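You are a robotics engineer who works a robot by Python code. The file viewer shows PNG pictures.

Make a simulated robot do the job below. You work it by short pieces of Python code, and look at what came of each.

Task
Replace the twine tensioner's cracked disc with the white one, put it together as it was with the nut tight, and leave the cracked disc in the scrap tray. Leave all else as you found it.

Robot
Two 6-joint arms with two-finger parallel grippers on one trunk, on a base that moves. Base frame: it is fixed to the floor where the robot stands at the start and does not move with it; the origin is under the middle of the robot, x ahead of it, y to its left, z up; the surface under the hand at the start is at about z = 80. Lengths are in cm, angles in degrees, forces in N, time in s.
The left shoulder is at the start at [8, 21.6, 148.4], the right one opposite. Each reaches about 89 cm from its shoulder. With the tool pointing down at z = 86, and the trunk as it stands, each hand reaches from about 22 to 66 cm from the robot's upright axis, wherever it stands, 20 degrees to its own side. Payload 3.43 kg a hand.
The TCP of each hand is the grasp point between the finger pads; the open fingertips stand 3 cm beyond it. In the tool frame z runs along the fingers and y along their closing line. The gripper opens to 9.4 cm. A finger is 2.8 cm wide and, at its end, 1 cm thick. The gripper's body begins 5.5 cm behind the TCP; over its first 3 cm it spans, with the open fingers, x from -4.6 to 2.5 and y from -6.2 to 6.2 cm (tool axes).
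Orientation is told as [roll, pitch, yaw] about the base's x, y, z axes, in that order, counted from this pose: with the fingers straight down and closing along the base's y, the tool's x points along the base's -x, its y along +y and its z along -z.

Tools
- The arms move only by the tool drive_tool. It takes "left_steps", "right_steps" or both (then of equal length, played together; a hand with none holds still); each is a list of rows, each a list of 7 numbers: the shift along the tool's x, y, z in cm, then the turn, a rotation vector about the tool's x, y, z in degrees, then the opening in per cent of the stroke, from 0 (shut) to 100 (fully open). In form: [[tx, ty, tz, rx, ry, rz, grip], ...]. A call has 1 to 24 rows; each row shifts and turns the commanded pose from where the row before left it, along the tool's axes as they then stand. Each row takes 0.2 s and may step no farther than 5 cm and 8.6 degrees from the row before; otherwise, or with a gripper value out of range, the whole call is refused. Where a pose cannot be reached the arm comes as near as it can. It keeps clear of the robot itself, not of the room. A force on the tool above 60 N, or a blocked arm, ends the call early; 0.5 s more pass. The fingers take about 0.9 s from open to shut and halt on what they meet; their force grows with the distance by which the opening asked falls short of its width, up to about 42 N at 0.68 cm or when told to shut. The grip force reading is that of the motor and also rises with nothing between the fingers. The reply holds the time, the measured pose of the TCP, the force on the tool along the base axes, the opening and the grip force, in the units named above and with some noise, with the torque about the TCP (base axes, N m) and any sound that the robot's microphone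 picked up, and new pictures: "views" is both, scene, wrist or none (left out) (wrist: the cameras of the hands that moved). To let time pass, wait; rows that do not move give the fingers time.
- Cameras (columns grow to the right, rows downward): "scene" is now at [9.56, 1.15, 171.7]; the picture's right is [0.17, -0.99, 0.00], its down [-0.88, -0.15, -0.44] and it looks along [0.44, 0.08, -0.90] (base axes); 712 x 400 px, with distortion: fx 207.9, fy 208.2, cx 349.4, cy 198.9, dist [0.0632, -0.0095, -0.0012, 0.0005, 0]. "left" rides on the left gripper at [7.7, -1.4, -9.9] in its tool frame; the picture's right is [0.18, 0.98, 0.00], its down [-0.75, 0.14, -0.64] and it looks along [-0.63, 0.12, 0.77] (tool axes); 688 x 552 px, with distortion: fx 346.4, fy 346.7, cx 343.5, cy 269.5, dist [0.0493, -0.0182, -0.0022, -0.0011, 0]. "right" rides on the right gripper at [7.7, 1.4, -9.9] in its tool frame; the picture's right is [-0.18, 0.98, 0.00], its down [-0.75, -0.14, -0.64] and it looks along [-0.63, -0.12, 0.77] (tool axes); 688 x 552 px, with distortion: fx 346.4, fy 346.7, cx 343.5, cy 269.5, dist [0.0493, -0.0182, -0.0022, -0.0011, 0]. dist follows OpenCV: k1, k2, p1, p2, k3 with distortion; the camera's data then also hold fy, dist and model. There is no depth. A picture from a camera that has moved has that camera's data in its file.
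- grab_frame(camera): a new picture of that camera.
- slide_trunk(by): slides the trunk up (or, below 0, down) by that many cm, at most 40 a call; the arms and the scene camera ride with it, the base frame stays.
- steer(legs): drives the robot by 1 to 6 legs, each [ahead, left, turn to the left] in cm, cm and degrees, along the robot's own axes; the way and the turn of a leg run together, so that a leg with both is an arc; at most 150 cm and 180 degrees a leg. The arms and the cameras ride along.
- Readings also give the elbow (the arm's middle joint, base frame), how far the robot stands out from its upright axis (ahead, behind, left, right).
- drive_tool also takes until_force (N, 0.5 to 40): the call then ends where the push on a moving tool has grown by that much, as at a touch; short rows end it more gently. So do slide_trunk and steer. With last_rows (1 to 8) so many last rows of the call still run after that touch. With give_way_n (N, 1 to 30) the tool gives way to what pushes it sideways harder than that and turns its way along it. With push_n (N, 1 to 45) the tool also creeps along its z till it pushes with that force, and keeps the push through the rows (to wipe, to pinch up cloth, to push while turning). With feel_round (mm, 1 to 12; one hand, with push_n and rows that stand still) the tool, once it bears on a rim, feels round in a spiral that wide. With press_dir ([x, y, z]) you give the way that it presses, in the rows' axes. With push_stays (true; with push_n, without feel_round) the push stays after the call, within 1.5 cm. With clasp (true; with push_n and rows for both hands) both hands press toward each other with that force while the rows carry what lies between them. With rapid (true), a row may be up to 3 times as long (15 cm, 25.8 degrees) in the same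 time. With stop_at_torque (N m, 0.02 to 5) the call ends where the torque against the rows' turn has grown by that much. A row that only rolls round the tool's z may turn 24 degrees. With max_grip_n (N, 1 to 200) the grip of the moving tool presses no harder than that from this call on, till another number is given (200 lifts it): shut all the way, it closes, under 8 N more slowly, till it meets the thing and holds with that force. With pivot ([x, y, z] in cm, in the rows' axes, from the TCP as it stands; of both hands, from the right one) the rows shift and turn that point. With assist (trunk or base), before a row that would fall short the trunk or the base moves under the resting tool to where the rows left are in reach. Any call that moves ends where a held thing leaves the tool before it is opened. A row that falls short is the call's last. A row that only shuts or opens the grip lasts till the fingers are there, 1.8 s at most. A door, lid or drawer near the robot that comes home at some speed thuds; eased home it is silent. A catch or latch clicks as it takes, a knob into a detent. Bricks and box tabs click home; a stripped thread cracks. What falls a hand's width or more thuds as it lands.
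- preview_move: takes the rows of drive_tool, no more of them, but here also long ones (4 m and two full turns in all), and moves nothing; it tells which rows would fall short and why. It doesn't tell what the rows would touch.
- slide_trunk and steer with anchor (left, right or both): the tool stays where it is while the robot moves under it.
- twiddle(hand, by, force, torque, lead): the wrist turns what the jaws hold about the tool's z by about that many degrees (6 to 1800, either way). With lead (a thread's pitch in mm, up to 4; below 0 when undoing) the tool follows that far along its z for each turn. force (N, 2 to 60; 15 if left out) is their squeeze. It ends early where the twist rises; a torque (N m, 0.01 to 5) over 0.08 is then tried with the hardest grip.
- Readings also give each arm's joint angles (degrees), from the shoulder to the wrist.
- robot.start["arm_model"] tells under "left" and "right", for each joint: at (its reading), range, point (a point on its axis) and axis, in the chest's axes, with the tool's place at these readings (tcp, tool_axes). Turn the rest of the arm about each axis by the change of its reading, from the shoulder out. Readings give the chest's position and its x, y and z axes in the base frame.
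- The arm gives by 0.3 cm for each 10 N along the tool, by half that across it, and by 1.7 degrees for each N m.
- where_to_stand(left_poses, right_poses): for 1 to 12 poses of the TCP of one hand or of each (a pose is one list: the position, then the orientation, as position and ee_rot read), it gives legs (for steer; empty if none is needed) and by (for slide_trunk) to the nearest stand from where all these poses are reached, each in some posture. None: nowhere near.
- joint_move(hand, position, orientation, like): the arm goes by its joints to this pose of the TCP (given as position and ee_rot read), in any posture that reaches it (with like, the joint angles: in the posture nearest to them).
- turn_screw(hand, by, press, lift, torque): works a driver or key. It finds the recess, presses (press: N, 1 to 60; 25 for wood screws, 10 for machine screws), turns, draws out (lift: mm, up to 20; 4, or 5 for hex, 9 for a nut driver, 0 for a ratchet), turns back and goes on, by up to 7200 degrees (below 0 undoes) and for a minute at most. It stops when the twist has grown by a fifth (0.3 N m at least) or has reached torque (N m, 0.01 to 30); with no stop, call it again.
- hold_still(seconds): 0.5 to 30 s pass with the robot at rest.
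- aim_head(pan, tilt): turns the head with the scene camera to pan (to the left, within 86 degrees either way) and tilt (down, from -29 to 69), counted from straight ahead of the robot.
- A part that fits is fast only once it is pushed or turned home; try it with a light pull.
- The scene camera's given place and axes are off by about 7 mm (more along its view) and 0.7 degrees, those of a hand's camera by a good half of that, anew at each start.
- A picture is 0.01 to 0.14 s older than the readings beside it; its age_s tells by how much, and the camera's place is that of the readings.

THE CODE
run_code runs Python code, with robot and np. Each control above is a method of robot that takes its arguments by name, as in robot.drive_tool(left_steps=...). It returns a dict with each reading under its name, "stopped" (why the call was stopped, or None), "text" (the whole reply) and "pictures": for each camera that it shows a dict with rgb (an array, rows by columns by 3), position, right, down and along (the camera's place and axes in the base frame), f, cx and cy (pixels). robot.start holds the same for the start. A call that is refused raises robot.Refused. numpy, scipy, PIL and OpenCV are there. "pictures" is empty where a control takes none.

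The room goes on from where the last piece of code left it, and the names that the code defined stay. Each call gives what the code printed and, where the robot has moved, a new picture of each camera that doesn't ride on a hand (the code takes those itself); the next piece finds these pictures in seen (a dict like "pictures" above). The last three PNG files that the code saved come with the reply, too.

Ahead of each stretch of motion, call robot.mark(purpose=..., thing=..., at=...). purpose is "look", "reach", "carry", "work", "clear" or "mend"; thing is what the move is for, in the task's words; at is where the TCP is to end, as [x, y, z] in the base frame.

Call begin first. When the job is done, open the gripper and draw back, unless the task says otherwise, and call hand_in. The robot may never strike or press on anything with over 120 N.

Request:
begin()

```text
The code runs in /workdir/runs/start0.
t: 0.0
left_position: [43.46, 50.36, 103.81]
left_ee_rot: [0.0, 0.0, -0.1]
left_ft_force: [-0.5, 0.4, -0.2]
left_wrist_torque: [0.01, 0.02, -0.04]
left_opening: 9.37
left_grasp_force: 0.2
left_joint angles: [39.0, 18.4, 0.0, 95.0, 0.0, -113.5, -39.0]
left_elbow: [19.4, 30.96, 115.23]
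right_position: [50.71, -3.34, 96.12]
right_ee_rot: [0.0, 0.0, 0.1]
right_ft_force: [0.1, 1.1, 0.4]
right_wrist_torque: [-0.03, -0.02, 0.04]
right_opening: 9.41
right_grasp_force: 0.1
right_joint angles: [-23.1, 17.5, 0.0, 82.3, 0.0, -99.8, 23.1]
right_elbow: [21.45, -15.98, 114.91]
trunk travel left (down, up): [-81.5, 2.5]
robot x, y, heading: [0.52, 0.05, 0.0]
stands out: [55.7, 33.2, 56.5, 30.7]
chest position: [0.09, 0.05, 148.44]
chest axes: [[1.0, 0.0, -0.0002], [0.0, 1.0, -0.0001], [0.0002, 0.0001, 1.0]]
head pan, tilt: [9.9, 63.8]
at 0 s; pictures: scene
```

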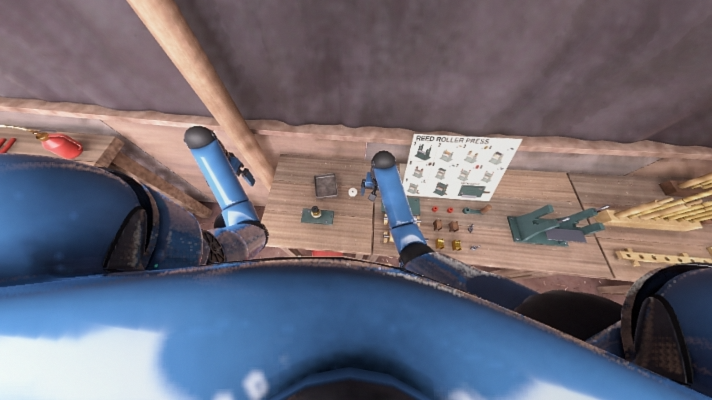

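```python
from PIL import Image
import cv2, json
print(robot.start.keys())
P={}
for c in ['scene','left','right']:
    r=robot.grab_frame(camera=c)
    p=r['pictures'][c]
    P[c]=p
    print(c,{k:v for k,v in p.items() if k!='rgb'})
    if c!='scene':
        Image.fromarray(p['rgb']).save(f'{c}.png')
im=Image.fromarray(P['scene']['rgb']).crop((260,140,440,270)).resize((1260,910),Image.BICUBIC); im.save('sc.png')
print(robot.start['arm_model'])
```

```text
dict_keys(['stopped', 'text', 't', 'left_position', 'left_ee_rot', 'left_ft_force', 'left_wrist_torque', 'left_opening', 'left_grasp_force', 'left_joint angles', 'left_elbow', 'right_position', 'right_ee_rot', 'right_ft_force', 'right_wrist_torque', 'right_opening', 'right_grasp_force', 'right_joint angles', 'right_elbow', 'trunk travel left (down, up)', 'robot x, y, heading', 'stands out', 'chest position', 'chest axes', 'head pan, tilt', 'pictures', 'arm_model'])
scene {'position': array([  9.56,   1.15, 171.7 ]), 'right': array([ 1.715e-01, -9.852e-01,  1.000e-04]), 'down': array([-0.8838, -0.1539, -0.4419]), 'along': array([ 0.4353,  0.0757, -0.8971]), 'f': 207.9, 'cx': 349.4, 'cy': 198.9, 'fy': 208.2, 'dist': array([ 0.0632, -0.0095, -0.0012,  0.0005,  0.    ]), 'model': 'radial', 'age_s': 0.025}
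left {'position': array([ 35.75,  48.91, 113.74]), 'right': array([-1.845e-01,  9.828e-01, -3.000e-04]), 'down': array([0.7539, 0.1418, 0.6416]), 'along': array([ 0.6306,  0.1181, -0.7671]), 'f': 346.4, 'cx': 343.5, 'cy': 269.5, 'fy': 346.7, 'dist': array([ 0.0493, -0.0182, -0.0022, -0.0011,  0.    ]), 'model': 'radial', 'age_s': 0.053}
right {'position': array([ 42.87,  -2.02, 106.04]), 'right': array([1.827e-01, 9.832e-01, 7.000e-04]), 'down': array([ 0.7538, -0.1407,  0.6419]), 'along': array([ 0.6312, -0.1167, -0.7668]), 'f': 346.4, 'cx': 343.5, 'cy': 269.5, 'fy': 346.7, 'dist': array([ 0.0493, -0.0182, -0.0022, -0.0011,  0.    ]), 'model': 'radial', 'age_s': 0.029}
{'left': {'at': [39.03, 18.43, 0.0, 95.02, 0.0, -113.45, -39.03], 'range': [[-107.0, 107.0], [-66.0, 124.0], [0.0, 0.0], [2.0, 147.0], [-164.0, 164.0], [-115.0, 115.0], [-172.0, 172.0]], 'point': [[7.96, 21.55, 10.21], [7.97, 21.55, 0.02], [10.64, 23.71, -10.29], [19.6, 30.98, -33.19], [27.99, 37.78, -32.54], [43.38, 50.25, -23.94], [43.38, 50.25, -30.94]], 'axis': [[-0.0002, -0.0001, 1.0], [0.6297, -0.7768, 0.0001], [0.0, 0.0, 0.0], [0.6297, -0.7768, 0.0001], [-0.7126, -0.5777, -0.3982], [0.6297, -0.7768, 0.0], [-0.0002, -0.0001, 1.0]], 'slides': [False, False, False, False, False, False, False], 'tcp': [43.38, 50.25, -44.44], 'tool_axes': [[-1.0, 0.0, -0.0002], [0.0, 1.0, 0.0001], [0.0002, 0.0001, -1.0]]}, 'right': {'at': [-23.06, 17.5, 0.0, 82.33, 0.0, -99.82, 23.06], 'range': [[-107.0, 107.0], [-66.0, 124.0], [0.0, 0.0], [2.0, 147.0], [-164.0, 164.0], [-115.0, 115.0], [-172.0, 172.0]], 'point': [[7.96, -21.58, 10.21], [7.97, -21.58, 0.02], [10.98, -20.3, -10.35], [21.25, -15.92, -33.43], [31.04, -11.75, -35.34], [50.62, -3.42, -31.65], [50.62, -3.42, -38.65]], 'axis': [[0.0002, 0.0001, -1.0], [0.3917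, -0.9201, 0.0], [0.0, 0.0, 0.0], [0.3917, -0.9201, 0.0], [0.9066, 0.3859, 0.1709], [0.3917, -0.9201, 0.0001], [0.0003, 0.0, -1.0]], 'slides': [False, False, False, False, False, False, False], 'tcp': [50.62, -3.42, -52.15], 'tool_axes': [[-1.0, 0.0, -0.0003], [0.0, 1.0, 0.0], [0.0003, 0.0, -1.0]]}}
at 0 s; pictures: left.png, right.png, sc.png
```

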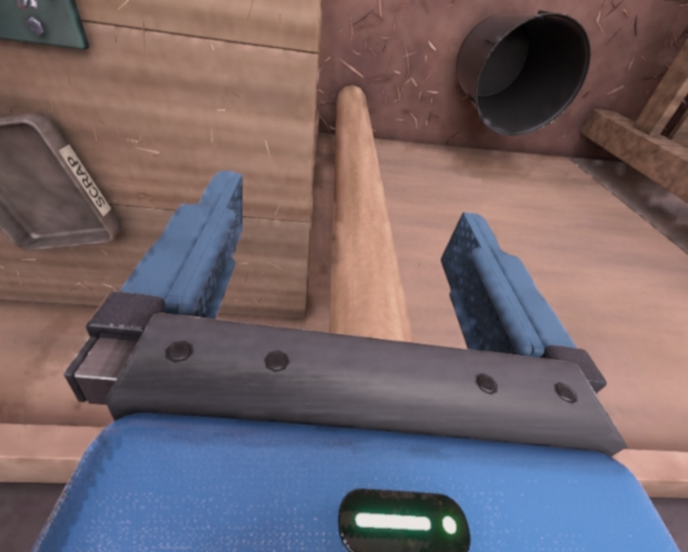

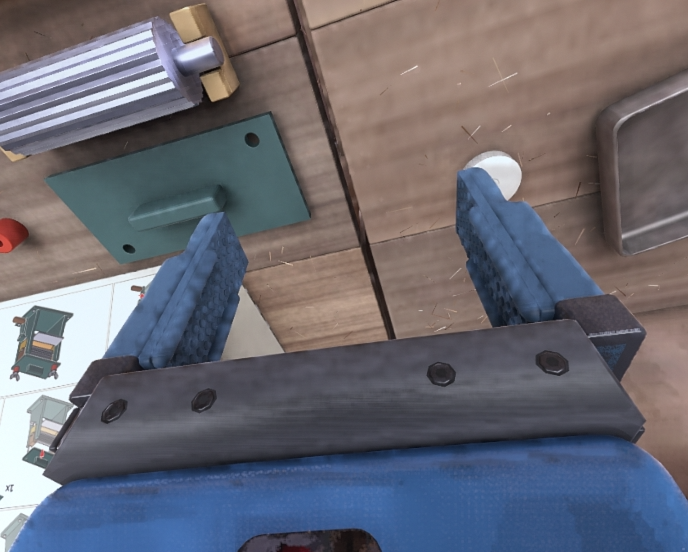

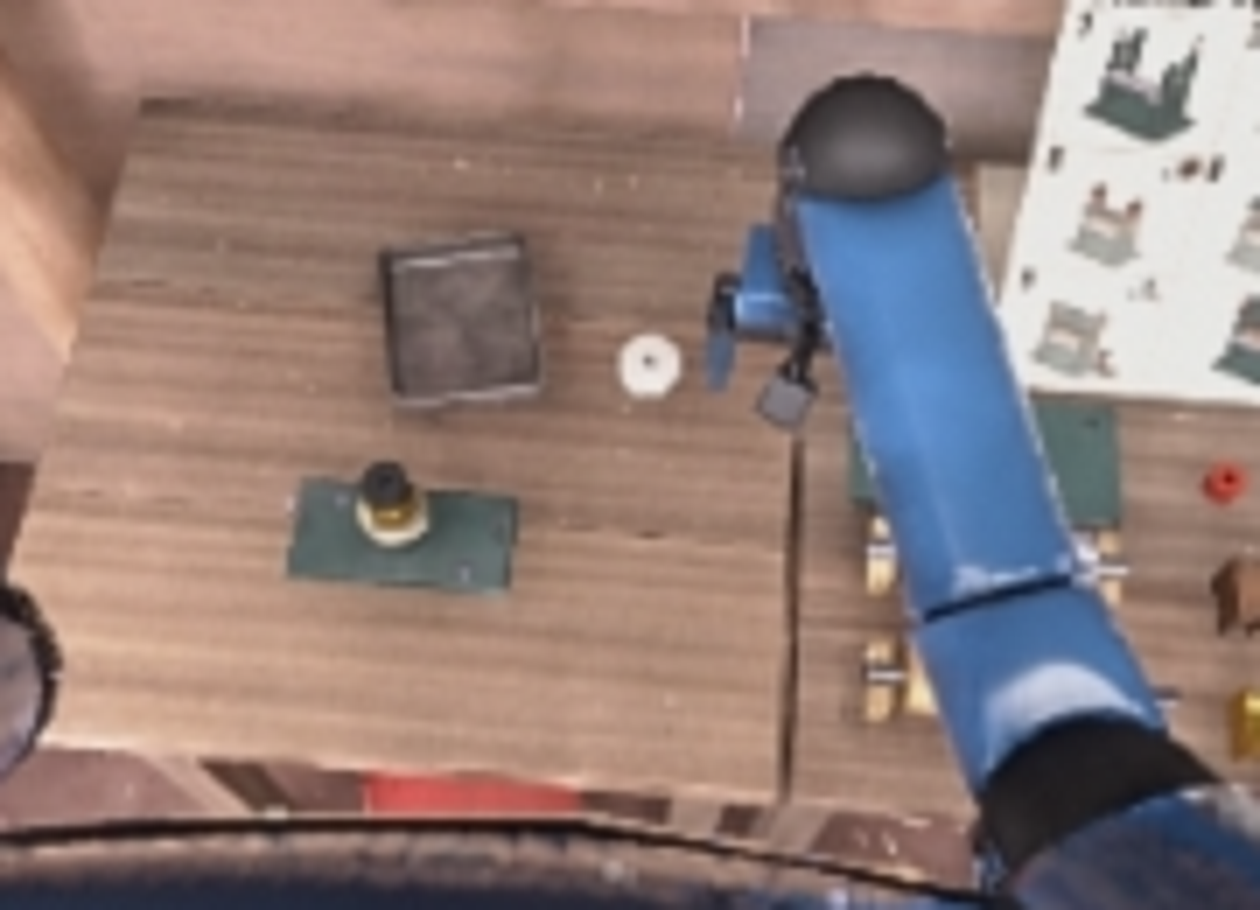

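```python
from scipy.spatial.transform import Rotation as Rot
def K(p): return np.array([[p['f'],0,p['cx']],[0,p.get('fy',p['f']),p['cy']],[0,0,1.]])
def ray(p,u,v):
    n=cv2.undistortPoints(np.array([[[u,v]]],float),K(p),np.array(p['dist'],float))[0,0]
    d=n[0]*p['right']+n[1]*p['down']+p['along']
    return np.array(p['position']),d/np.linalg.norm(d)
def onz(p,u,v,z):
    o,d=ray(p,u,v); return o+d*(z-o[2])/d[2]
def proj(p,X):
    X=np.atleast_2d(X)-p['position']
    c=np.stack([X@p['right'],X@p['down'],X@p['along']],1)
    return cv2.projectPoints(c,np.zeros(3),np.zeros(3),K(p),np.array(p['dist'],float))[0][:,0]
def tri(obs):
    A=np.zeros((3,3));b=np.zeros(3)
    for p,u,v in obs:
        o,d=ray(p,u,v);M=np.eye(3)-np.outer(d,d);A+=M;b+=M@o
    X=np.linalg.solve(A,b)
    return X,[ (proj(p,X)[0]-[u,v]).round(1) for p,u,v in obs]
def crop(p,box,s,name):
    im=Image.fromarray(p['rgb']).crop(box); im=im.resize((int(im.width*s),int(im.height*s)),Image.BICUBIC); im.save(name)
s=P['scene']
def S(x,y): return (260+x/7-0.5,140+y/7-0.5)
for n,(x,y) in dict(disc=(650,366),nut=(385,483),base=(393,520),p1=(303,479),p2=(518,497),p3=(510,592),p4=(287,576),t1=(380,250),t2=(524,233),t3=(541,393),t4=(393,408),e1=(140,100),e2=(30,745),e3=(785,800)).items():
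    print(n,onz(s,*S(x,y),80).round(1),onz(s,*S(x,y),86).round(1))
print(tri([(s,*S(650,366)),(P['right'],493,175)]))
print(onz(P['right'],493,175,80.5))
print(tri([(s,*S(303,479)),(P['left'],88,47)]))
print(onz(P['left'],88,47,80.5),onz(P['left'],319,50,80),onz(P['left'],305,318,80))
crop(s,(295,190,345,235),20,'sc.png')
crop(P['left'],(0,0,172,138),6,'l.png')
crop(P['right'],(420,110,592,248),6,'r.png')
```

```text
disc [58.2  8.1 80. ] [55.   7.7 86. ]
nut [46.1 24.5 80. ] [43.7 23.  86. ]
base [43.6 23.3 80. ] [41.3 21.9 86. ]
p1 [45.5 30.1 80. ] [43.1 28.2 86. ]
p2 [46.7 15.3 80. ] [44.2 14.4 86. ]
p3 [39.9 14.4 80. ] [37.9 13.6 86. ]
p4 [38.5 29.2 80. ] [36.6 27.4 86. ]
t1 [64.4 29.5 80. ] [60.8 27.6 86. ]
t2 [67.7 19.3 80. ] [63.9 18.1 86. ]
t3 [54.8 15.4 80. ] [51.8 14.4 86. ]
t4 [51.8 25.4 80. ] [49.  23.8 86. ]
e1 [74.4 51.1 80. ] [70.2 47.8 86. ]
e2 [25.  41.9 80. ] [24.  39.2 86. ]
e3 [29.6 -5.1 80. ] [28.3 -4.7 86. ]
(array([58.67021057,  8.26276594, 77.93121201]), [array([-0.2,  1.1]), array([0.3, 6.7])])
[56.64512836  7.25023654 80.5       ]
(array([44.58675   , 29.84360411, 80.89453931]), [array([-0.3,  1. ]), array([-0.4,  6.8])])
[44.18781226 29.77798139 80.5       ] [40.83838548 47.82009171 80.        ] [73.42962143 50.34725421 80.        ]
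at 0 s; pictures: sc.png, l.png, r.png
```

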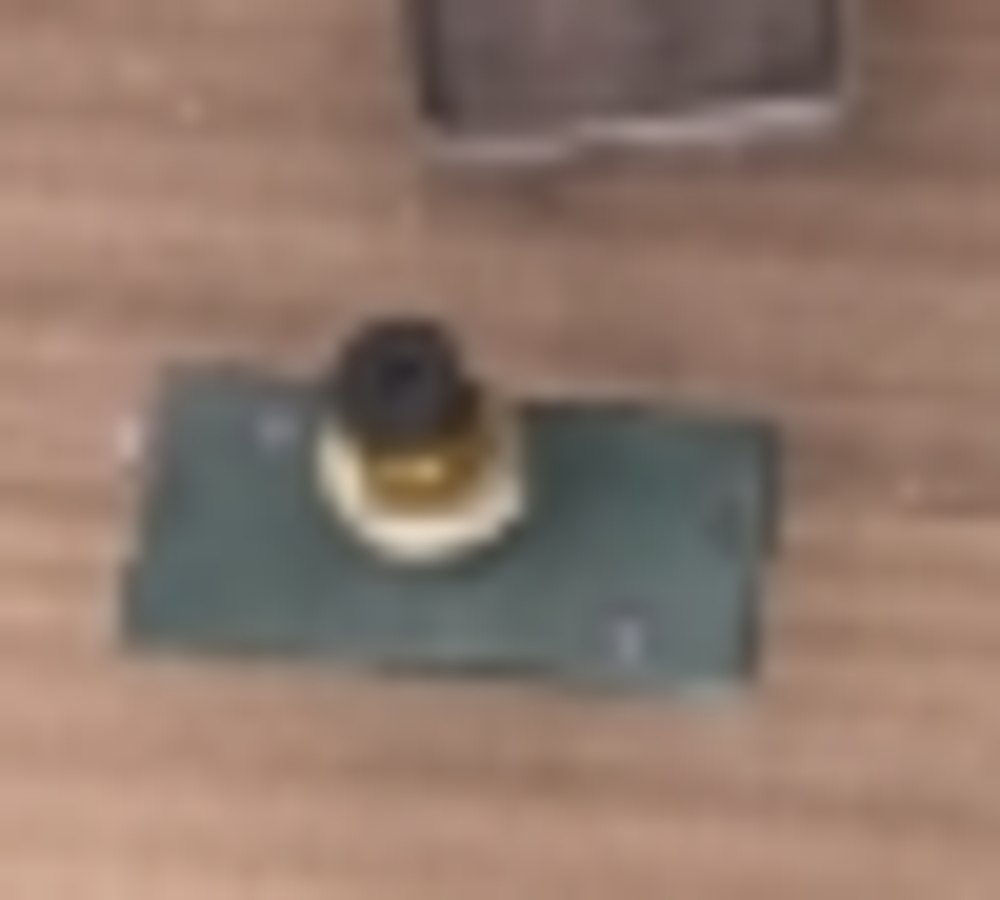

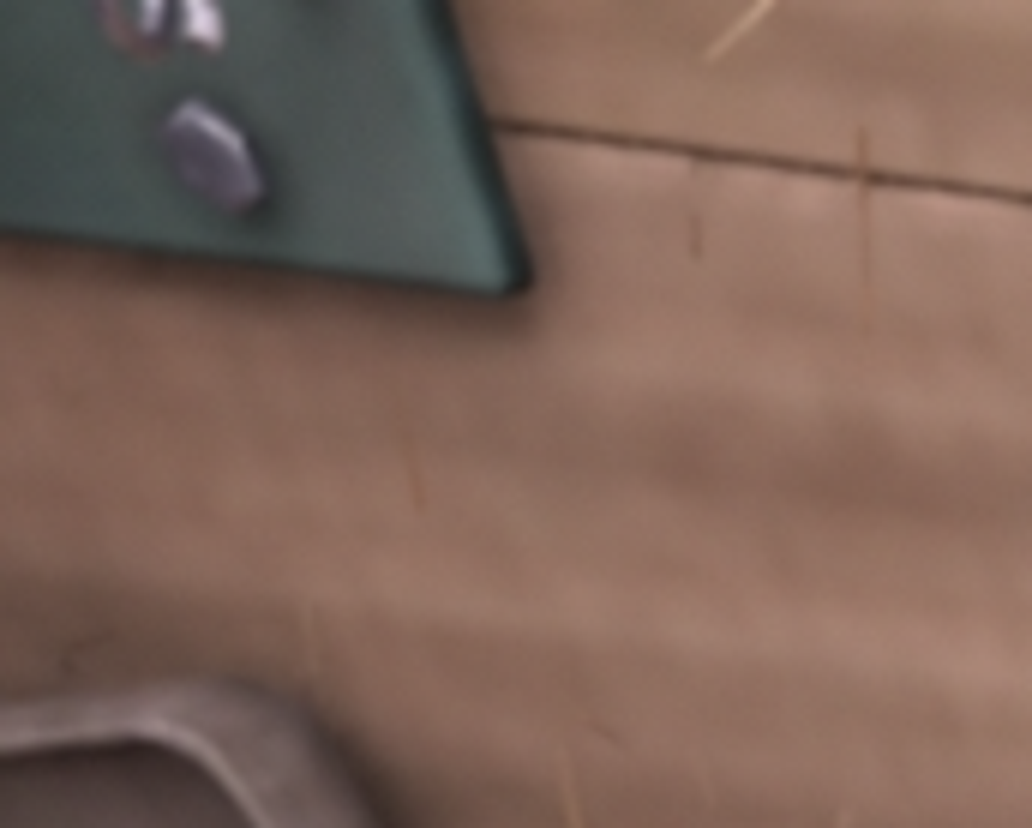

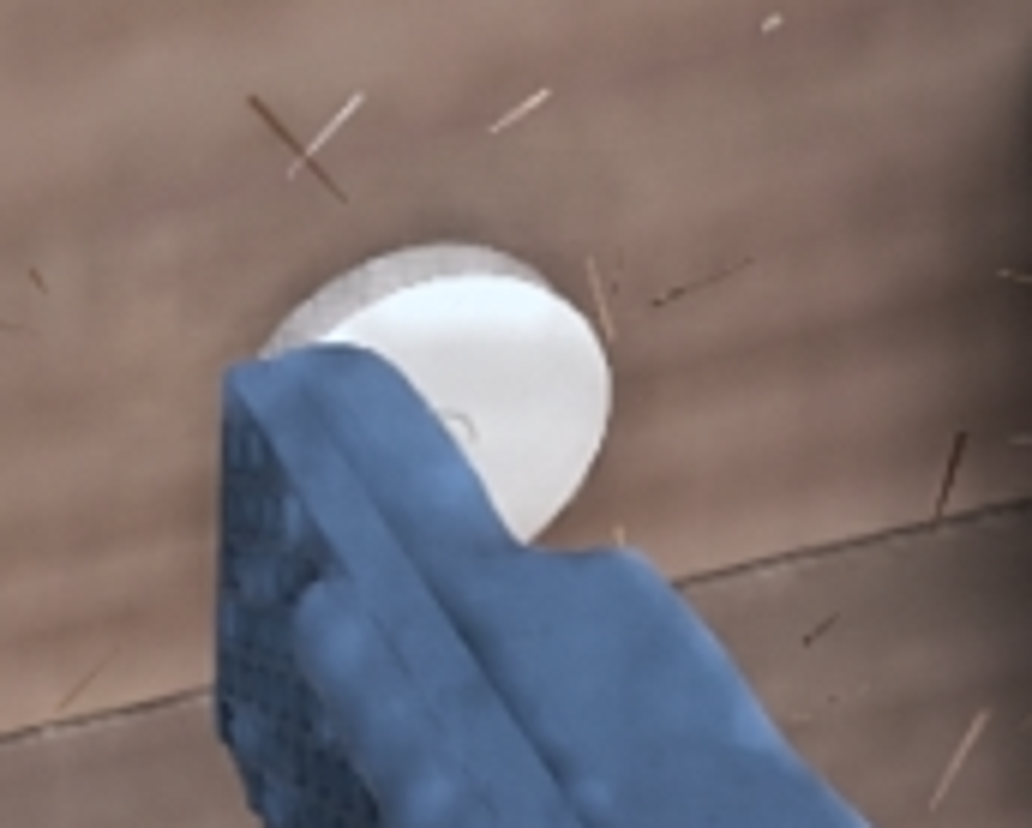

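```python
R0=np.diag([-1.,1,-1])
def RM(rpy): return Rot.from_euler('xyz',rpy,degrees=True).as_matrix()@R0
def RPY(R): return Rot.from_matrix(R@R0).as_euler('xyz',degrees=True)
last=dict(robot.start)
def upd(r):
    global last
    last=dict(last); last.update({k:v for k,v in r.items()}); return r
def pose(h): return np.array(last[h+'_position'],float),RM(last[h+'_ee_rot'])
GR={'left':100.,'right':100.}
def rows_through(p0,R0_,pts):
    rows=[];p,R=p0,R0_
    for q,Q,g in pts:
        t=R.T@(q-p); rv=Rot.from_matrix(R.T@Q).as_rotvec(degrees=True)
        rows.append([*map(float,t),*map(float,rv),float(np.clip(g,0,100))]); p,R=q,Q
    return rows
def path(h,way,step=3.0,rstep=7.0,n=None,start=None,ease=True):
    # way: list of (pos, rpy or None, grip or None); rounded corners, eased ends
    p0,Rs=pose(h) if start is None else start
    ps=[p0];Rl=[Rs];gs=[GR[h]]
    for w in way:
        ps.append(np.array(w[0],float)); Rl.append(Rl[-1] if w[1] is None else RM(w[1])); gs.append(gs[-1] if w[2] is None else w[2])
    L=[max(np.linalg.norm(ps[i+1]-ps[i])/step,np.degrees(Rot.from_matrix(Rl[i].T@Rl[i+1]).magnitude())/rstep,1e-3) for i in range(len(way))]
    c=np.r_[0,np.cumsum(L)]
    if n is None: n=int(min(24,max(1,np.ceil(c[-1]*(1.2 if ease else 1)))))
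    u=np.arange(1,n+1)/n
    if ease and n>2: u=0.65*u+0.35*(3*u*u-2*u**3)
    pts=[]
    for s_ in u*c[-1]:
        i=min(np.searchsorted(c,s_-1e-9)-1,len(way)-1); i=max(i,0); f=(s_-c[i])/L[i]
        rv=Rot.from_matrix(Rl[i].T@Rl[i+1]).as_rotvec()
        pts.append((ps[i]+f*(ps[i+1]-ps[i]),Rl[i]@Rot.from_rotvec(rv*f).as_matrix(),gs[i]+f*(gs[i+1]-gs[i])))
    return rows_through(p0,Rs,pts)
def show(r,h):
    print('t',r.get('t'),'stopped',r['stopped'],h,r[h+'_position'],r[h+'_ee_rot'],'F',r[h+'_ft_force'],'T',r[h+'_wrist_torque'],'open',r[h+'_opening'],'gf',r[h+'_grasp_force'])
    known=('t:','left_','right_','trunk travel','robot x','stands out','chest ','head pan')
    for l in r['text'].split('\n'):
        if not l.startswith(known): print('  >',l)
def drive(h,rows,**kw):
    r=upd(robot.drive_tool(**{h+'_steps':rows},**kw)); GR[h]=rows[-1][6]; show(r,h); return r
def go(h,way,step=3.0,rstep=7.0,n=None,ease=True,**kw):
    return drive(h,path(h,way,step,rstep,n,ease=ease),**kw)
def prev(h,way,**kw):
    r=robot.preview_move(**{h+'_steps':path(h,way,**kw)}); print(r['text'])
def snap(c,name=None):
    r=robot.grab_frame(camera=c); p=r['pictures'][c]
    if name: Image.fromarray(p['rgb']).save(name+'.png'); P[name]=p
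    return p
prev('left',[([38,31,96],[0,0,0],70)])
prev('left',[([38,31,93],[0,0,0],70)])
prev('left',[([42,22.5,94],[0,0,0],70)])
prev('left',[([36,31,94],[0,-15,0],70)])
```

```text
every row is in reach
every row is in reach
every row is in reach
every row is in reach
at 0 s; pictures: scene
```

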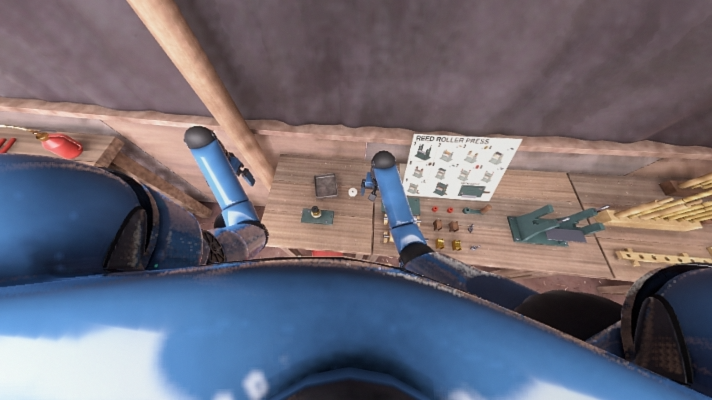

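```python
robot.mark(purpose='reach',thing="tensioner's nut",at=[39.5,32,95.5])
r=go('left',[([39.5,32,95.5],[0,0,0],90)])
p=snap('left','L1'); print(p['position'],proj(p,[[42.5,22.5,80],[42.5,22.5,87]]))
```

```text
t 2.2 stopped None left [39.41, 31.82, 95.41] [0.1, 0.1, -0.1] F [-0.6, -0.1, 0.8] T [0.01, 0.0, 0.01] open 8.53 gf 0.0
  > left joints allow a turn about the tool's z of: [150.0, -190.0]
[ 31.76  30.28 105.31] [[208.74324621 141.13124332]
 [172.55577415 185.81546603]]
at 2 s; pictures: scene, L1.png
```

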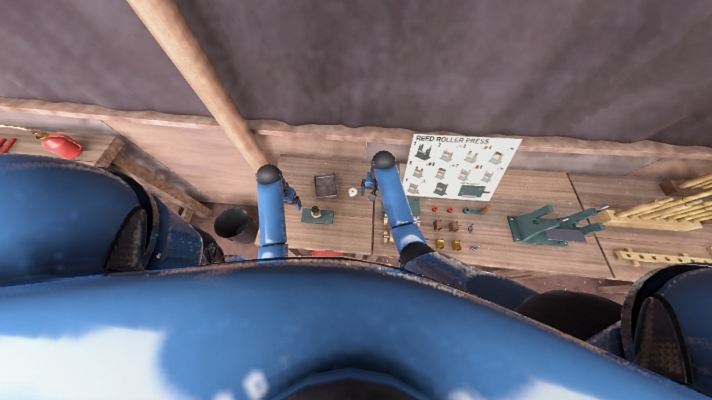

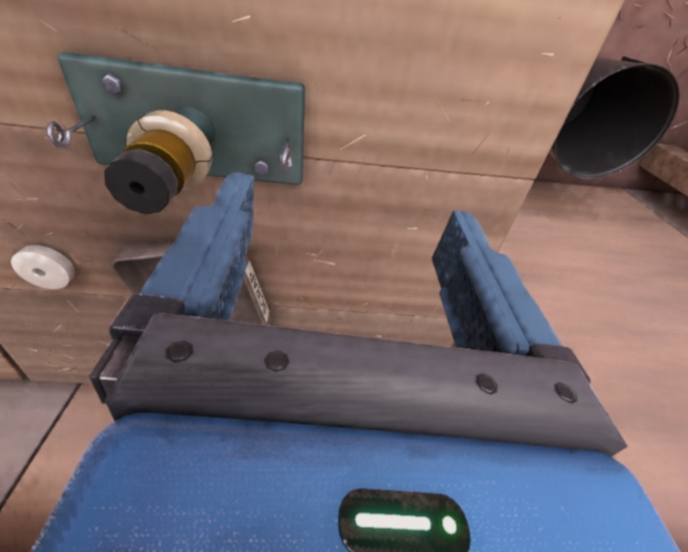

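```python
def avg(c,n=6):
    ps=[snap(c) for i in range(n)]
    p=dict(ps[0]); p['rgb']=np.mean([q['rgb'] for q in ps],0).round().astype(np.uint8)
    for k in ['position','right','down','along']: p[k]=np.mean([q[k] for q in ps],0)
    return p
P['L1']=avg('left'); P['S1']=avg('scene')
crop(P['L1'],(90,90,230,230),8,'a.png')
crop(P['L1'],(0,225,90,305),10,'b.png')
crop(P['L1'],(30,40,320,230),4,'c.png')
```

```text
at 2 s; pictures: a.png, b.png, c.png
```

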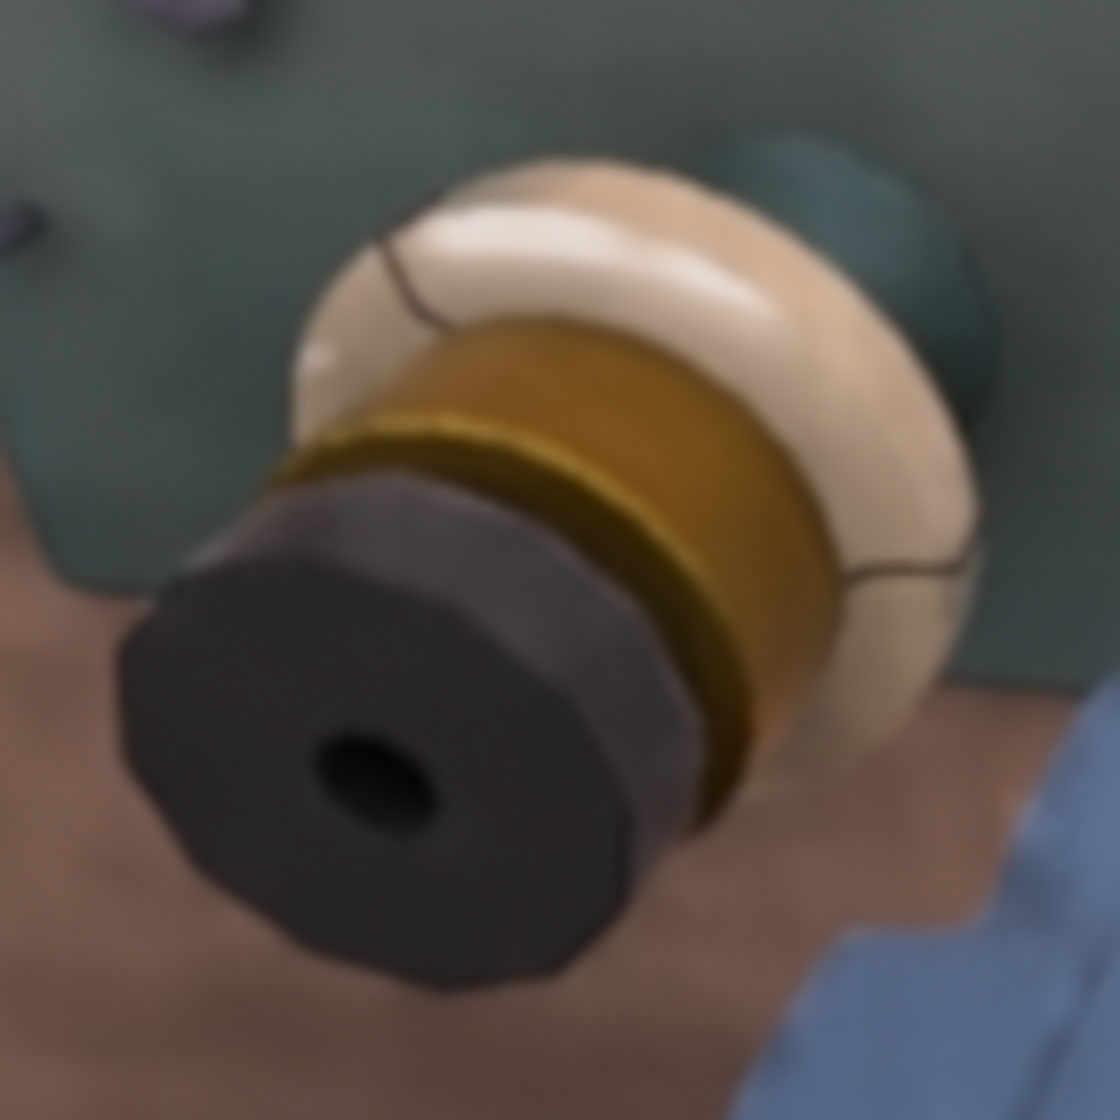

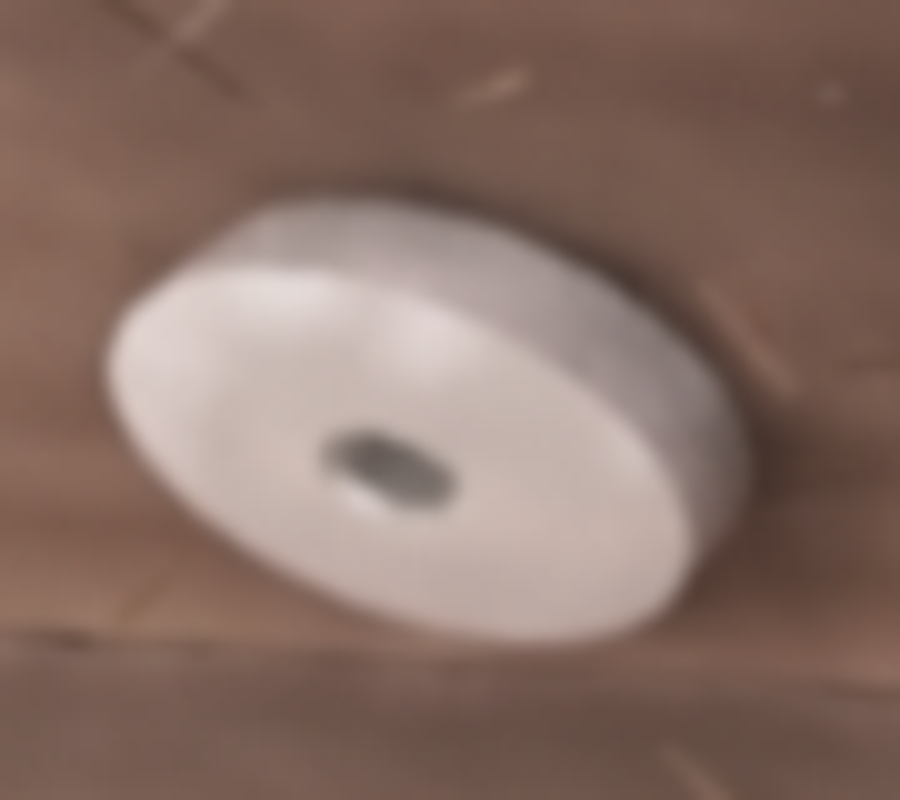

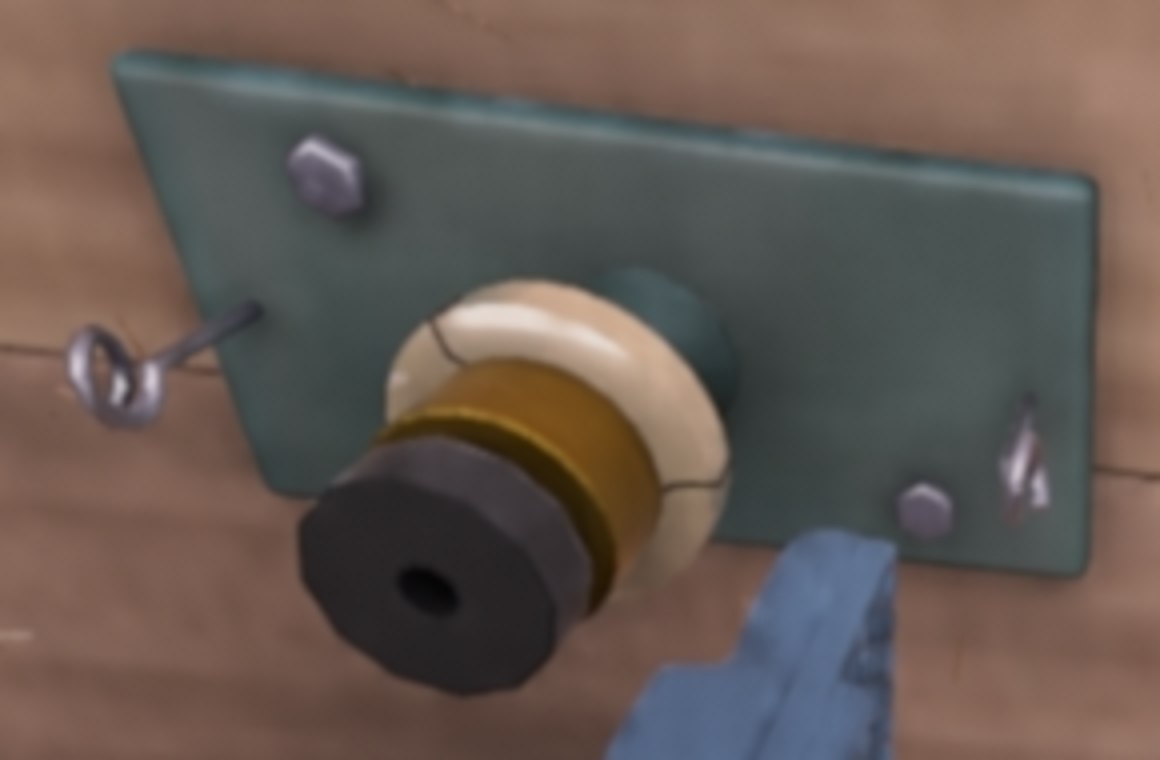

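```python
L1=P['L1']
def C(box,s,x,y): return (box[0]+x/s-0.5,box[1]+y/s-0.5)
b=(30,40)
cs=[onz(L1,*C(b,4,x,y),80.6) for x,y in [(113,65),(1095,187),(1085,577),(275,497)]]
print(np.round(cs,2),np.mean(cs,0))
print(tri([(L1,*C(b,4,1085,577)),(P['left'],*C((0,0),6,520,292))]))
print(tri([(L1,*C(b,4,925,510)),(P['left'],*C((0,0),6,210,155))]))
hn=C((90,90),8,376,782)
for z in [86,87,88,89,90]: print(z,onz(L1,*hn,z).round(2),onz(s,*C((295,190),20,400,380),z).round(2))
print(tri([(L1,*hn),(s,*C((295,190),20,400,380))]))
print('white',tri([(L1,*C((0,225),10,390,470)),(P['right'],*C((420,110),6,440,440))]))
print('white',tri([(L1,*C((0,225),10,390,470)),(s,*S(650,362))]))
for x,y in [(258,312),(1030,400)]: print(onz(L1,*C(b,4,x,y),80.6))
```

```text
[[38.82 14.25 80.6 ]
 [37.55 28.81 80.6 ]
 [44.21 29.33 80.6 ]
 [45.49 14.81 80.6 ]] [41.51707921 21.79854956 80.6       ]
(array([44.45384822, 29.32407258, 80.04124891]), [array([ 0.2, -0.4]), array([-0.2,  0.4])])
(array([43.42772153, 26.29822279, 80.66967388]), [array([-0.1,  0.2]), array([ 0.1, -0.2])])
86 [43.6  19.99 86.  ] [43.73 22.98 86.  ]
87 [42.98 20.52 87.  ] [43.33 22.73 87.  ]
88 [42.37 21.06 88.  ] [42.93 22.47 88.  ]
89 [41.76 21.59 89.  ] [42.54 22.22 89.  ]
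90 [41.14 22.12 90.  ] [42.14 21.96 90.  ]
(array([41.85805683, 21.92066521, 89.60758427]), [array([2.1, 8.7]), array([0.1, 1. ])])
white (array([57.15653632,  7.19475466, 80.79694641]), [array([-0.1, -0.1]), array([0.1, 0.1])])
white (array([57.16400263,  7.81377025, 81.47698397]), [array([2.6, 5.9]), array([0.3, 1.1])])
[42.14733486 15.38262047 80.6       ]
[41.07328767 28.04155598 80.6       ]
at 2 s; pictures: none, as the robot has not moved
```

```python
robot.mark(purpose='reach',thing="tensioner's nut",at=[41.55,21.7,94])
r=go('left',[([41.55,21.7,94],[0,0,0],65)])
P['L2']=avg('left'); Image.fromarray(P['L2']['rgb']).save('L2.png')
crop(P['L2'],(250,60,430,260),6,'a.png')
```

```text
t 3.6 stopped None left [41.43, 21.92, 94.27] [-0.1, -0.1, 0.0] F [0.7, -0.6, -0.6] T [-0.01, 0.0, -0.03] open 6.11 gf 0.2
  > left joints allow a turn about the tool's z of: [170.0, -170.0]
at 4 s; pictures: scene, L2.png, a.png
```

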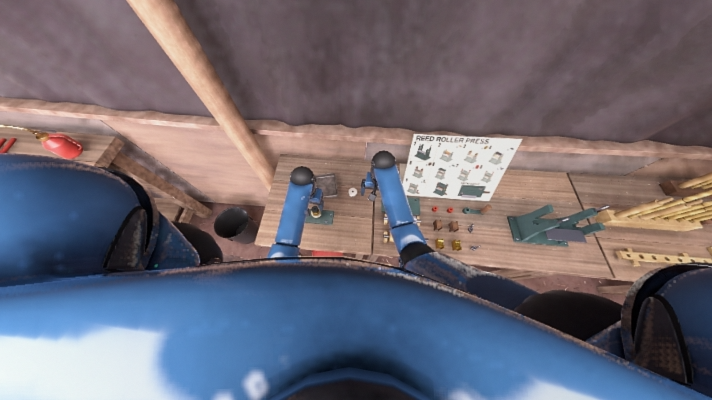

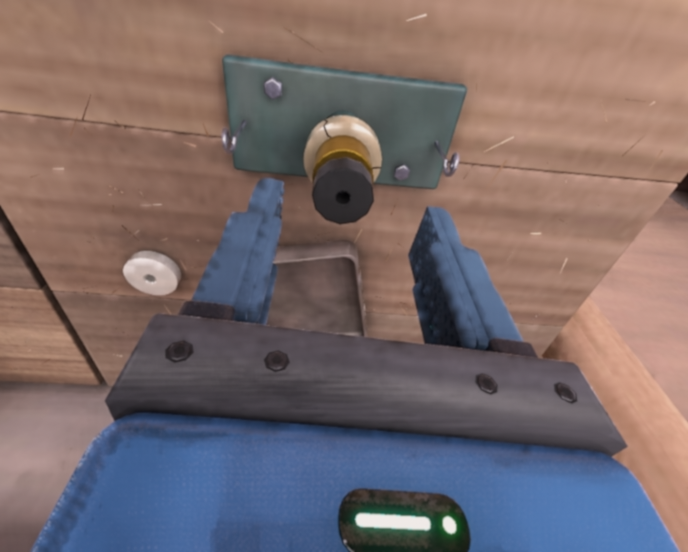

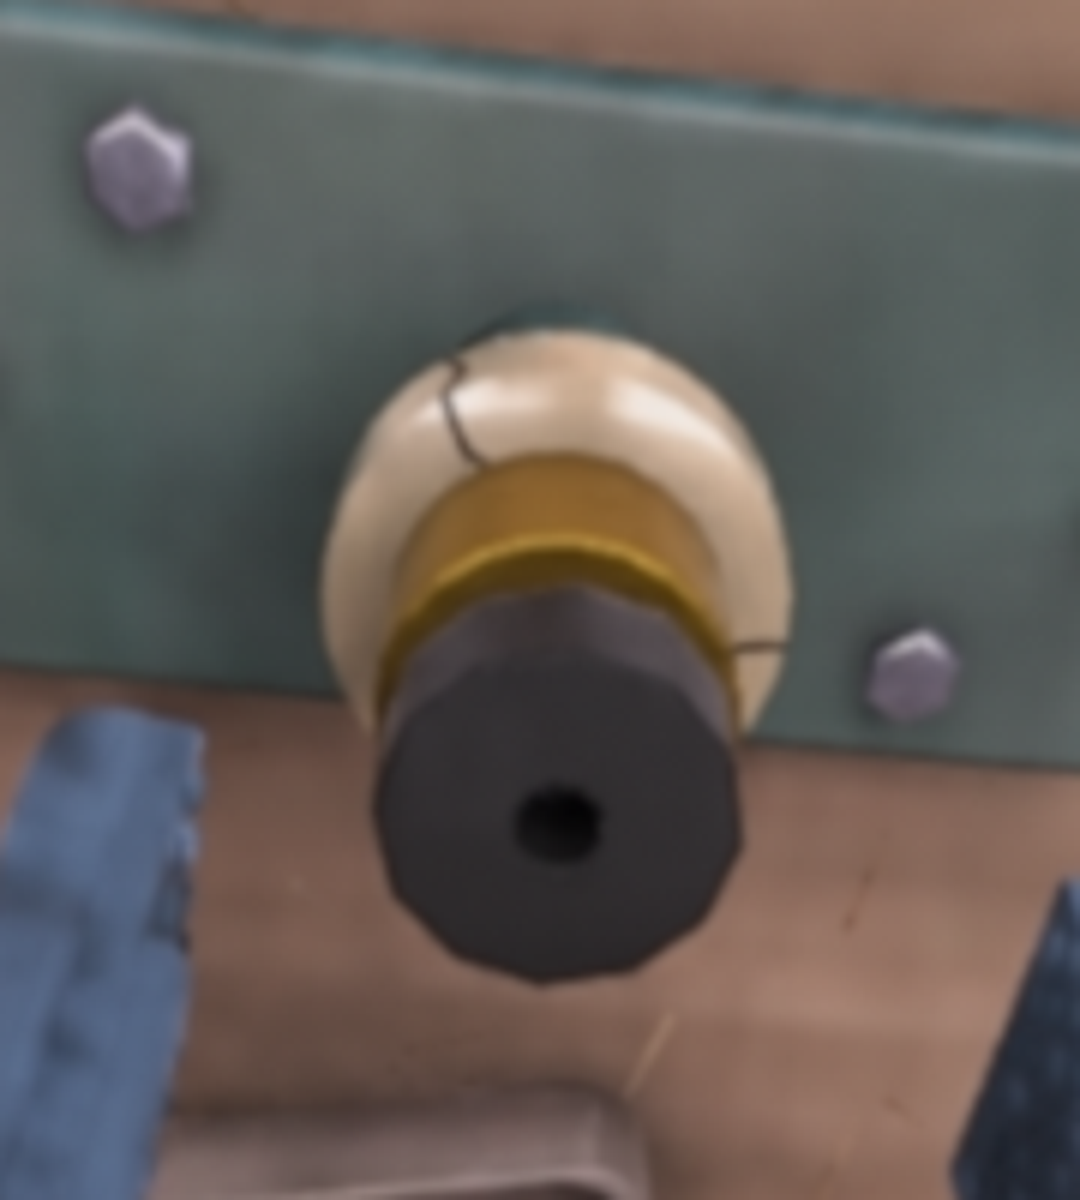

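```python
L2=P['L2']
r=robot.grab_frame(camera='left'); print(r.keys()); print(r['text'])
print([snap('left')['position'] for i in range(4)])
a=(250,60); a1=(90,90)
print('nut',tri([(L1,*hn),(L2,*C(a,6,559,824))]))
print('bolt1',tri([(L1,*C(b,4,925,510)),(L2,*C(a,6,912,680))]))
print('bolt2',tri([(L1,*C(b,4,322,178)),(L2,*C(a,6,135,175))]))
print('crack r in',tri([(L1,*C(a1,8,845,578)),(L2,*C(a,6,735,650))]))
print('crack l in',tri([(L1,*C(a1,8,452,330)),(L2,*C(a,6,485,466))]))
print('white',tri([(L1,*C((0,225),10,390,470)),(L2,150,277)]))
from scipy.optimize import least_squares
def fitc(obs,x0,fix=None):
    def un(x): return x if fix is None else np.r_[fix,x]
    def f(x):
        c=un(x);res=[]
        for p,pts in obs:
            for u,v in pts:
                X=onz(p,u,v,c[2]); res.append(np.hypot(X[0]-c[0],X[1]-c[1])-c[3])
        return res
    s_=least_squares(f,x0); return un(s_.x).round(2),np.round(s_.fun,2)
def CL(b,s,l): return [C(b,s,*q) for q in l]
print('nut top',fitc([(L1,CL(a1,8,[(116,660),(125,755),(200,870),(315,950),(445,993),(560,975),(625,905),(630,815),(575,700),(455,605),(310,555),(185,575)])),(L2,CL(a,6,[(374,805),(392,890),(455,958),(545,984),(640,970),(712,915),(745,835),(728,745),(660,675),(570,645),(475,660),(402,720)]))],[41.5,21.7,89,1.6]))
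print('nut bot',fitc([(L1,CL(a1,8,[(275,495),(395,470),(530,515),(640,610),(700,720),(695,825)])),(L2,CL(a,6,[(410,660),(480,603),(575,583),(665,615),(722,680)]))],[41.5,21.7,88,1.6]))
print('brass top',fitc([(L1,CL(a1,8,[(280,475),(350,428),(430,415),(550,445),(660,525),(735,640),(755,730),(725,810)])),(L2,CL(a,6,[(385,660),(440,585),(500,548),(560,537),(630,552),(690,600),(735,675)]))],[41.5,21.7,87,1.6]))
print('brass bot',fitc([(L1,CL(a1,8,[(450,332),(540,315),(650,342),(760,425),(830,540),(843,610)])),(L2,CL(a,6,[(400,560),(440,495),(490,463),(555,452),(630,468),(690,520),(718,575)]))],[41.5,21.7,86,1.6]))
print('disc outer',fitc([(L1,CL(a1,8,[(292,400),(320,310),(385,240),(975,520),(975,610),(940,695)])),(L2,CL(a,6,[(322,600),(335,520),(350,710),(793,600),(780,520),(770,705)]))],[41.5,21.7,85,2.2]))
print('disc bot',fitc([(L1,CL(a1,8,[(480,178),(590,158),(700,185),(820,260),(915,365),(965,460)])),(L2,CL(a,6,[(400,405),(470,348),(560,328),(650,348),(730,410)]))],[41.5,21.7,84,2.2]))
print('post bot',fitc([(L1,CL(a1,8,[(730,150),(800,133),(890,175),(965,260),(995,350)]))],[80.6,1.2],fix=[41.55,21.7]))
crop(L2,(110,235,200,310),10,'b.png')
crop(L2,(210,160,500,360),4,'c.png')
```

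```text
dict_keys(['stopped', 'text', 'taken', 'pictures'])
taken
[array([ 33.8 ,  20.21, 104.06]), array([ 33.8 ,  20.21, 104.06]), array([ 33.8 ,  20.21, 104.06]), array([ 33.8 ,  20.21, 104.06])]
nut (array([41.6984902 , 21.63194981, 89.07903444]), [array([-0.1, -0.2]), array([0. , 0.2])])
bolt1 (array([43.58472928, 26.25797792, 80.36751904]), [array([-0. ,  0.4]), array([ 0. , -0.4])])
bolt2 (array([39.85725916, 16.86502742, 80.53058444]), [array([0.1, 0.4]), array([-0. , -0.4])])
crack r in (array([41.60040673, 23.27968872, 85.34005394]), [array([-0.1, -0.4]), array([-0. ,  0.4])])
crack l in (array([40.43218647, 20.70334463, 85.10965384]), [array([-0.,  0.]), array([ 0., -0.])])
white (array([57.13476301,  7.18986482, 80.76725476]), [array([-0. , -0.5]), array([-0. ,  0.5])])
nut top (array([41.73, 21.64, 89.04,  1.49]), array([-0.  , -0.  ,  0.  , -0.01,  0.02,  0.01, -0.01, -0.01,  0.01,
       -0.03, -0.02, -0.02, -0.01, -0.01,  0.  , -0.02,  0.  ,  0.  ,
        0.  ,  0.  , -0.  ,  0.02,  0.04,  0.02]))
nut bot (array([41.73, 21.65, 87.85,  1.5 ]), array([ 0.  ,  0.02,  0.01, -0.01, -0.  ,  0.01,  0.  , -0.02,  0.  ,
       -0.  , -0.01]))
brass top (array([41.75, 21.63, 87.07,  1.57]), array([ 0.01,  0.  ,  0.02,  0.03,  0.  , -0.03,  0.01,  0.02,  0.  ,
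       -0.03, -0.01,  0.01,  0.01, -0.04,  0.  ]))
brass bot (array([41.74, 21.59, 85.16,  1.58]), array([-0.  , -0.01,  0.  , -0.02, -0.01,  0.02, -0.02,  0.01,  0.02,
        0.  ,  0.01, -0.01, -0.  ]))
disc outer (array([41.82, 21.63, 84.59,  2.31]), array([ 0.11,  0.03, -0.02,  0.12,  0.04, -0.05, -0.05, -0.06,  0.  ,
       -0.05, -0.06,  0.01]))
disc bot (array([41.63, 21.64, 83.96,  2.16]), array([-0.  ,  0.02,  0.  , -0.02, -0.02,  0.03, -0.03,  0.02,  0.02,
        0.  , -0.02]))
post bot (array([41.55, 21.7 , 80.57,  1.34]), array([-0.03,  0.04, -0.01, -0.03,  0.02]))
at 4 s; pictures: b.png, c.png
```

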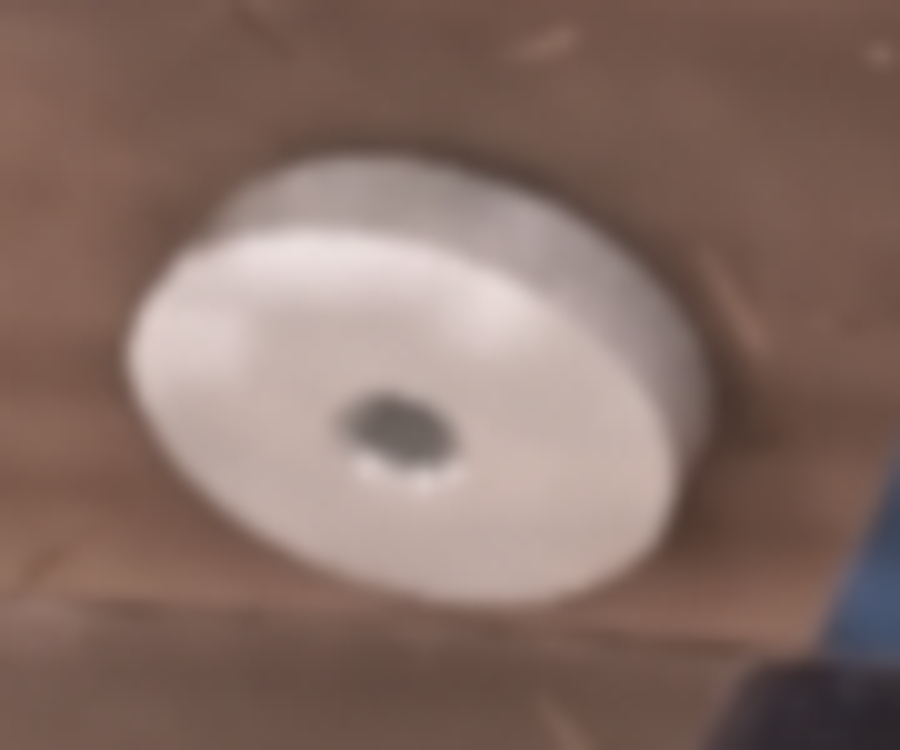

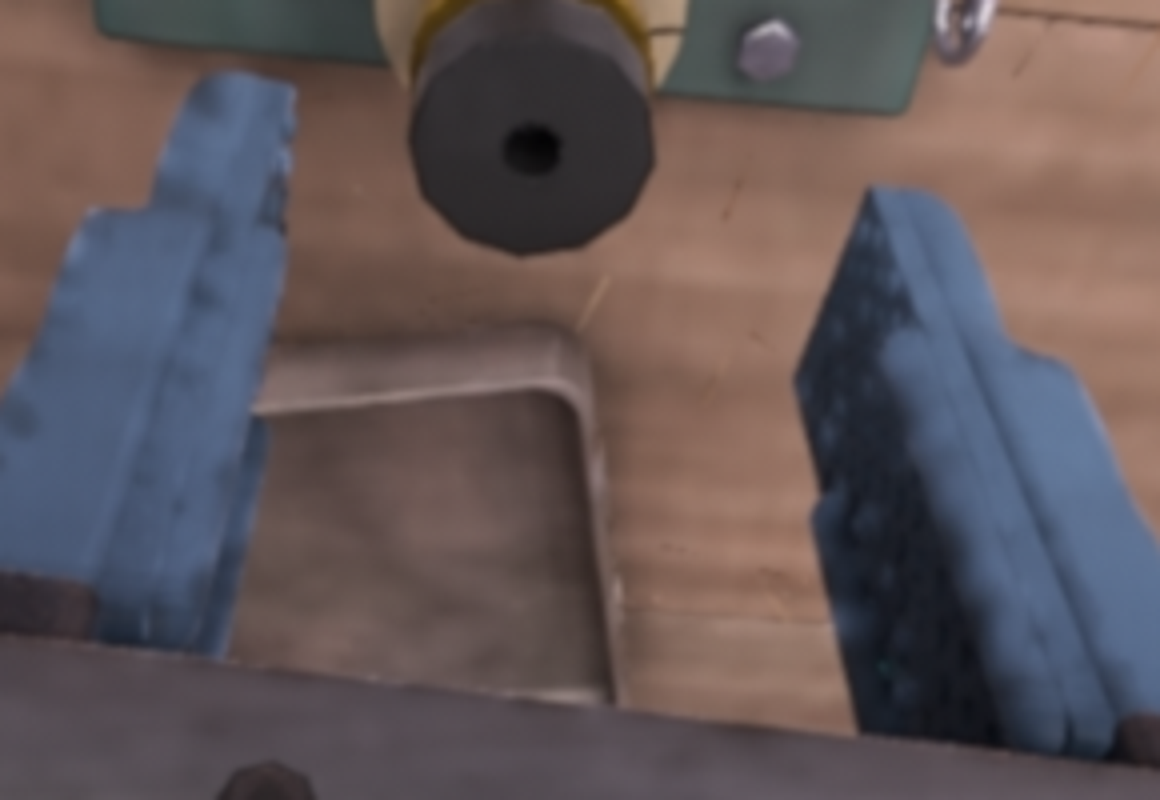

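```python
def totool(p,h,uv,z=None,y=None):
    t,R=pose(h); o,d=ray(p,*uv); o=R.T@(o-t); d=R.T@d
    return (o+d*((z-o[2])/d[2] if z is not None else (y-o[1])/d[1]))
t,R=pose('left'); print('cam in tool',R.T@(L2['position']-t), R.T@L2['along'],R.T@L2['right'])
c=(210,160)
for q in [(296,92),(868,188),(795,378),(285,232)]:
    print(q,totool(L2,'left',C(c,4,*q),z=3).round(2))
crop(L2,(395,195,475,305),10,'a.png')
crop(L2,(220,170,300,280),10,'b.png')
crop(P['left'],(425,200,525,310),10,'c.png')
bb=(110,235)
print('white top',fitc([(L1,CL((0,225),10,[(107,365),(150,300),(240,268),(380,285),(520,350),(640,445),(692,545),(650,615),(550,642),(400,620),(250,550),(150,460)])),(L2,CL(bb,10,[(128,355),(180,268),(310,228),(450,252),(580,325),(660,420),(675,500),(620,578),(500,605),(360,580),(230,510),(155,430)]))],[57,7,81,2.2]))
print('white bot',fitc([(L1,CL((0,225),10,[(270,205),(360,195),(500,225),(640,300),(730,390),(755,465)])),(L2,CL(bb,10,[(260,180),(370,153),(500,178),(620,250),(690,335),(712,400)]))],[57,7,80,2.2]))
```

```text
cam in tool [ 7.61290161 -1.72710738 -9.8003025 ] [-0.6297609   0.11933988  0.76759319] [1.86904428e-01 9.82302647e-01 6.59354347e-04]
(296, 92) [ 1.07 -2.91  3.  ]
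(868, 188) [1.11 3.02 3.  ]
(795, 378) [-1.41  3.04  3.  ]
(285, 232) [-0.56 -2.9   3.  ]
white top (array([57.29,  7.13, 80.57,  2.21]), array([ 0.01, -0.05, -0.01,  0.  , -0.06, -0.03,  0.04,  0.01, -0.  ,
        0.  ,  0.  , -0.01,  0.05, -0.  ,  0.03,  0.03, -0.  , -0.  ,
        0.01,  0.02, -0.01, -0.03, -0.02,  0.01]))
white bot (array([57.46,  6.98, 79.3 ,  2.2 ]), array([ 0.01,  0.  , -0.  , -0.01,  0.01,  0.  , -0.03,  0.02,  0.02,
       -0.02, -0.03,  0.02]))
at 4 s; pictures: a.png, b.png, c.png
```

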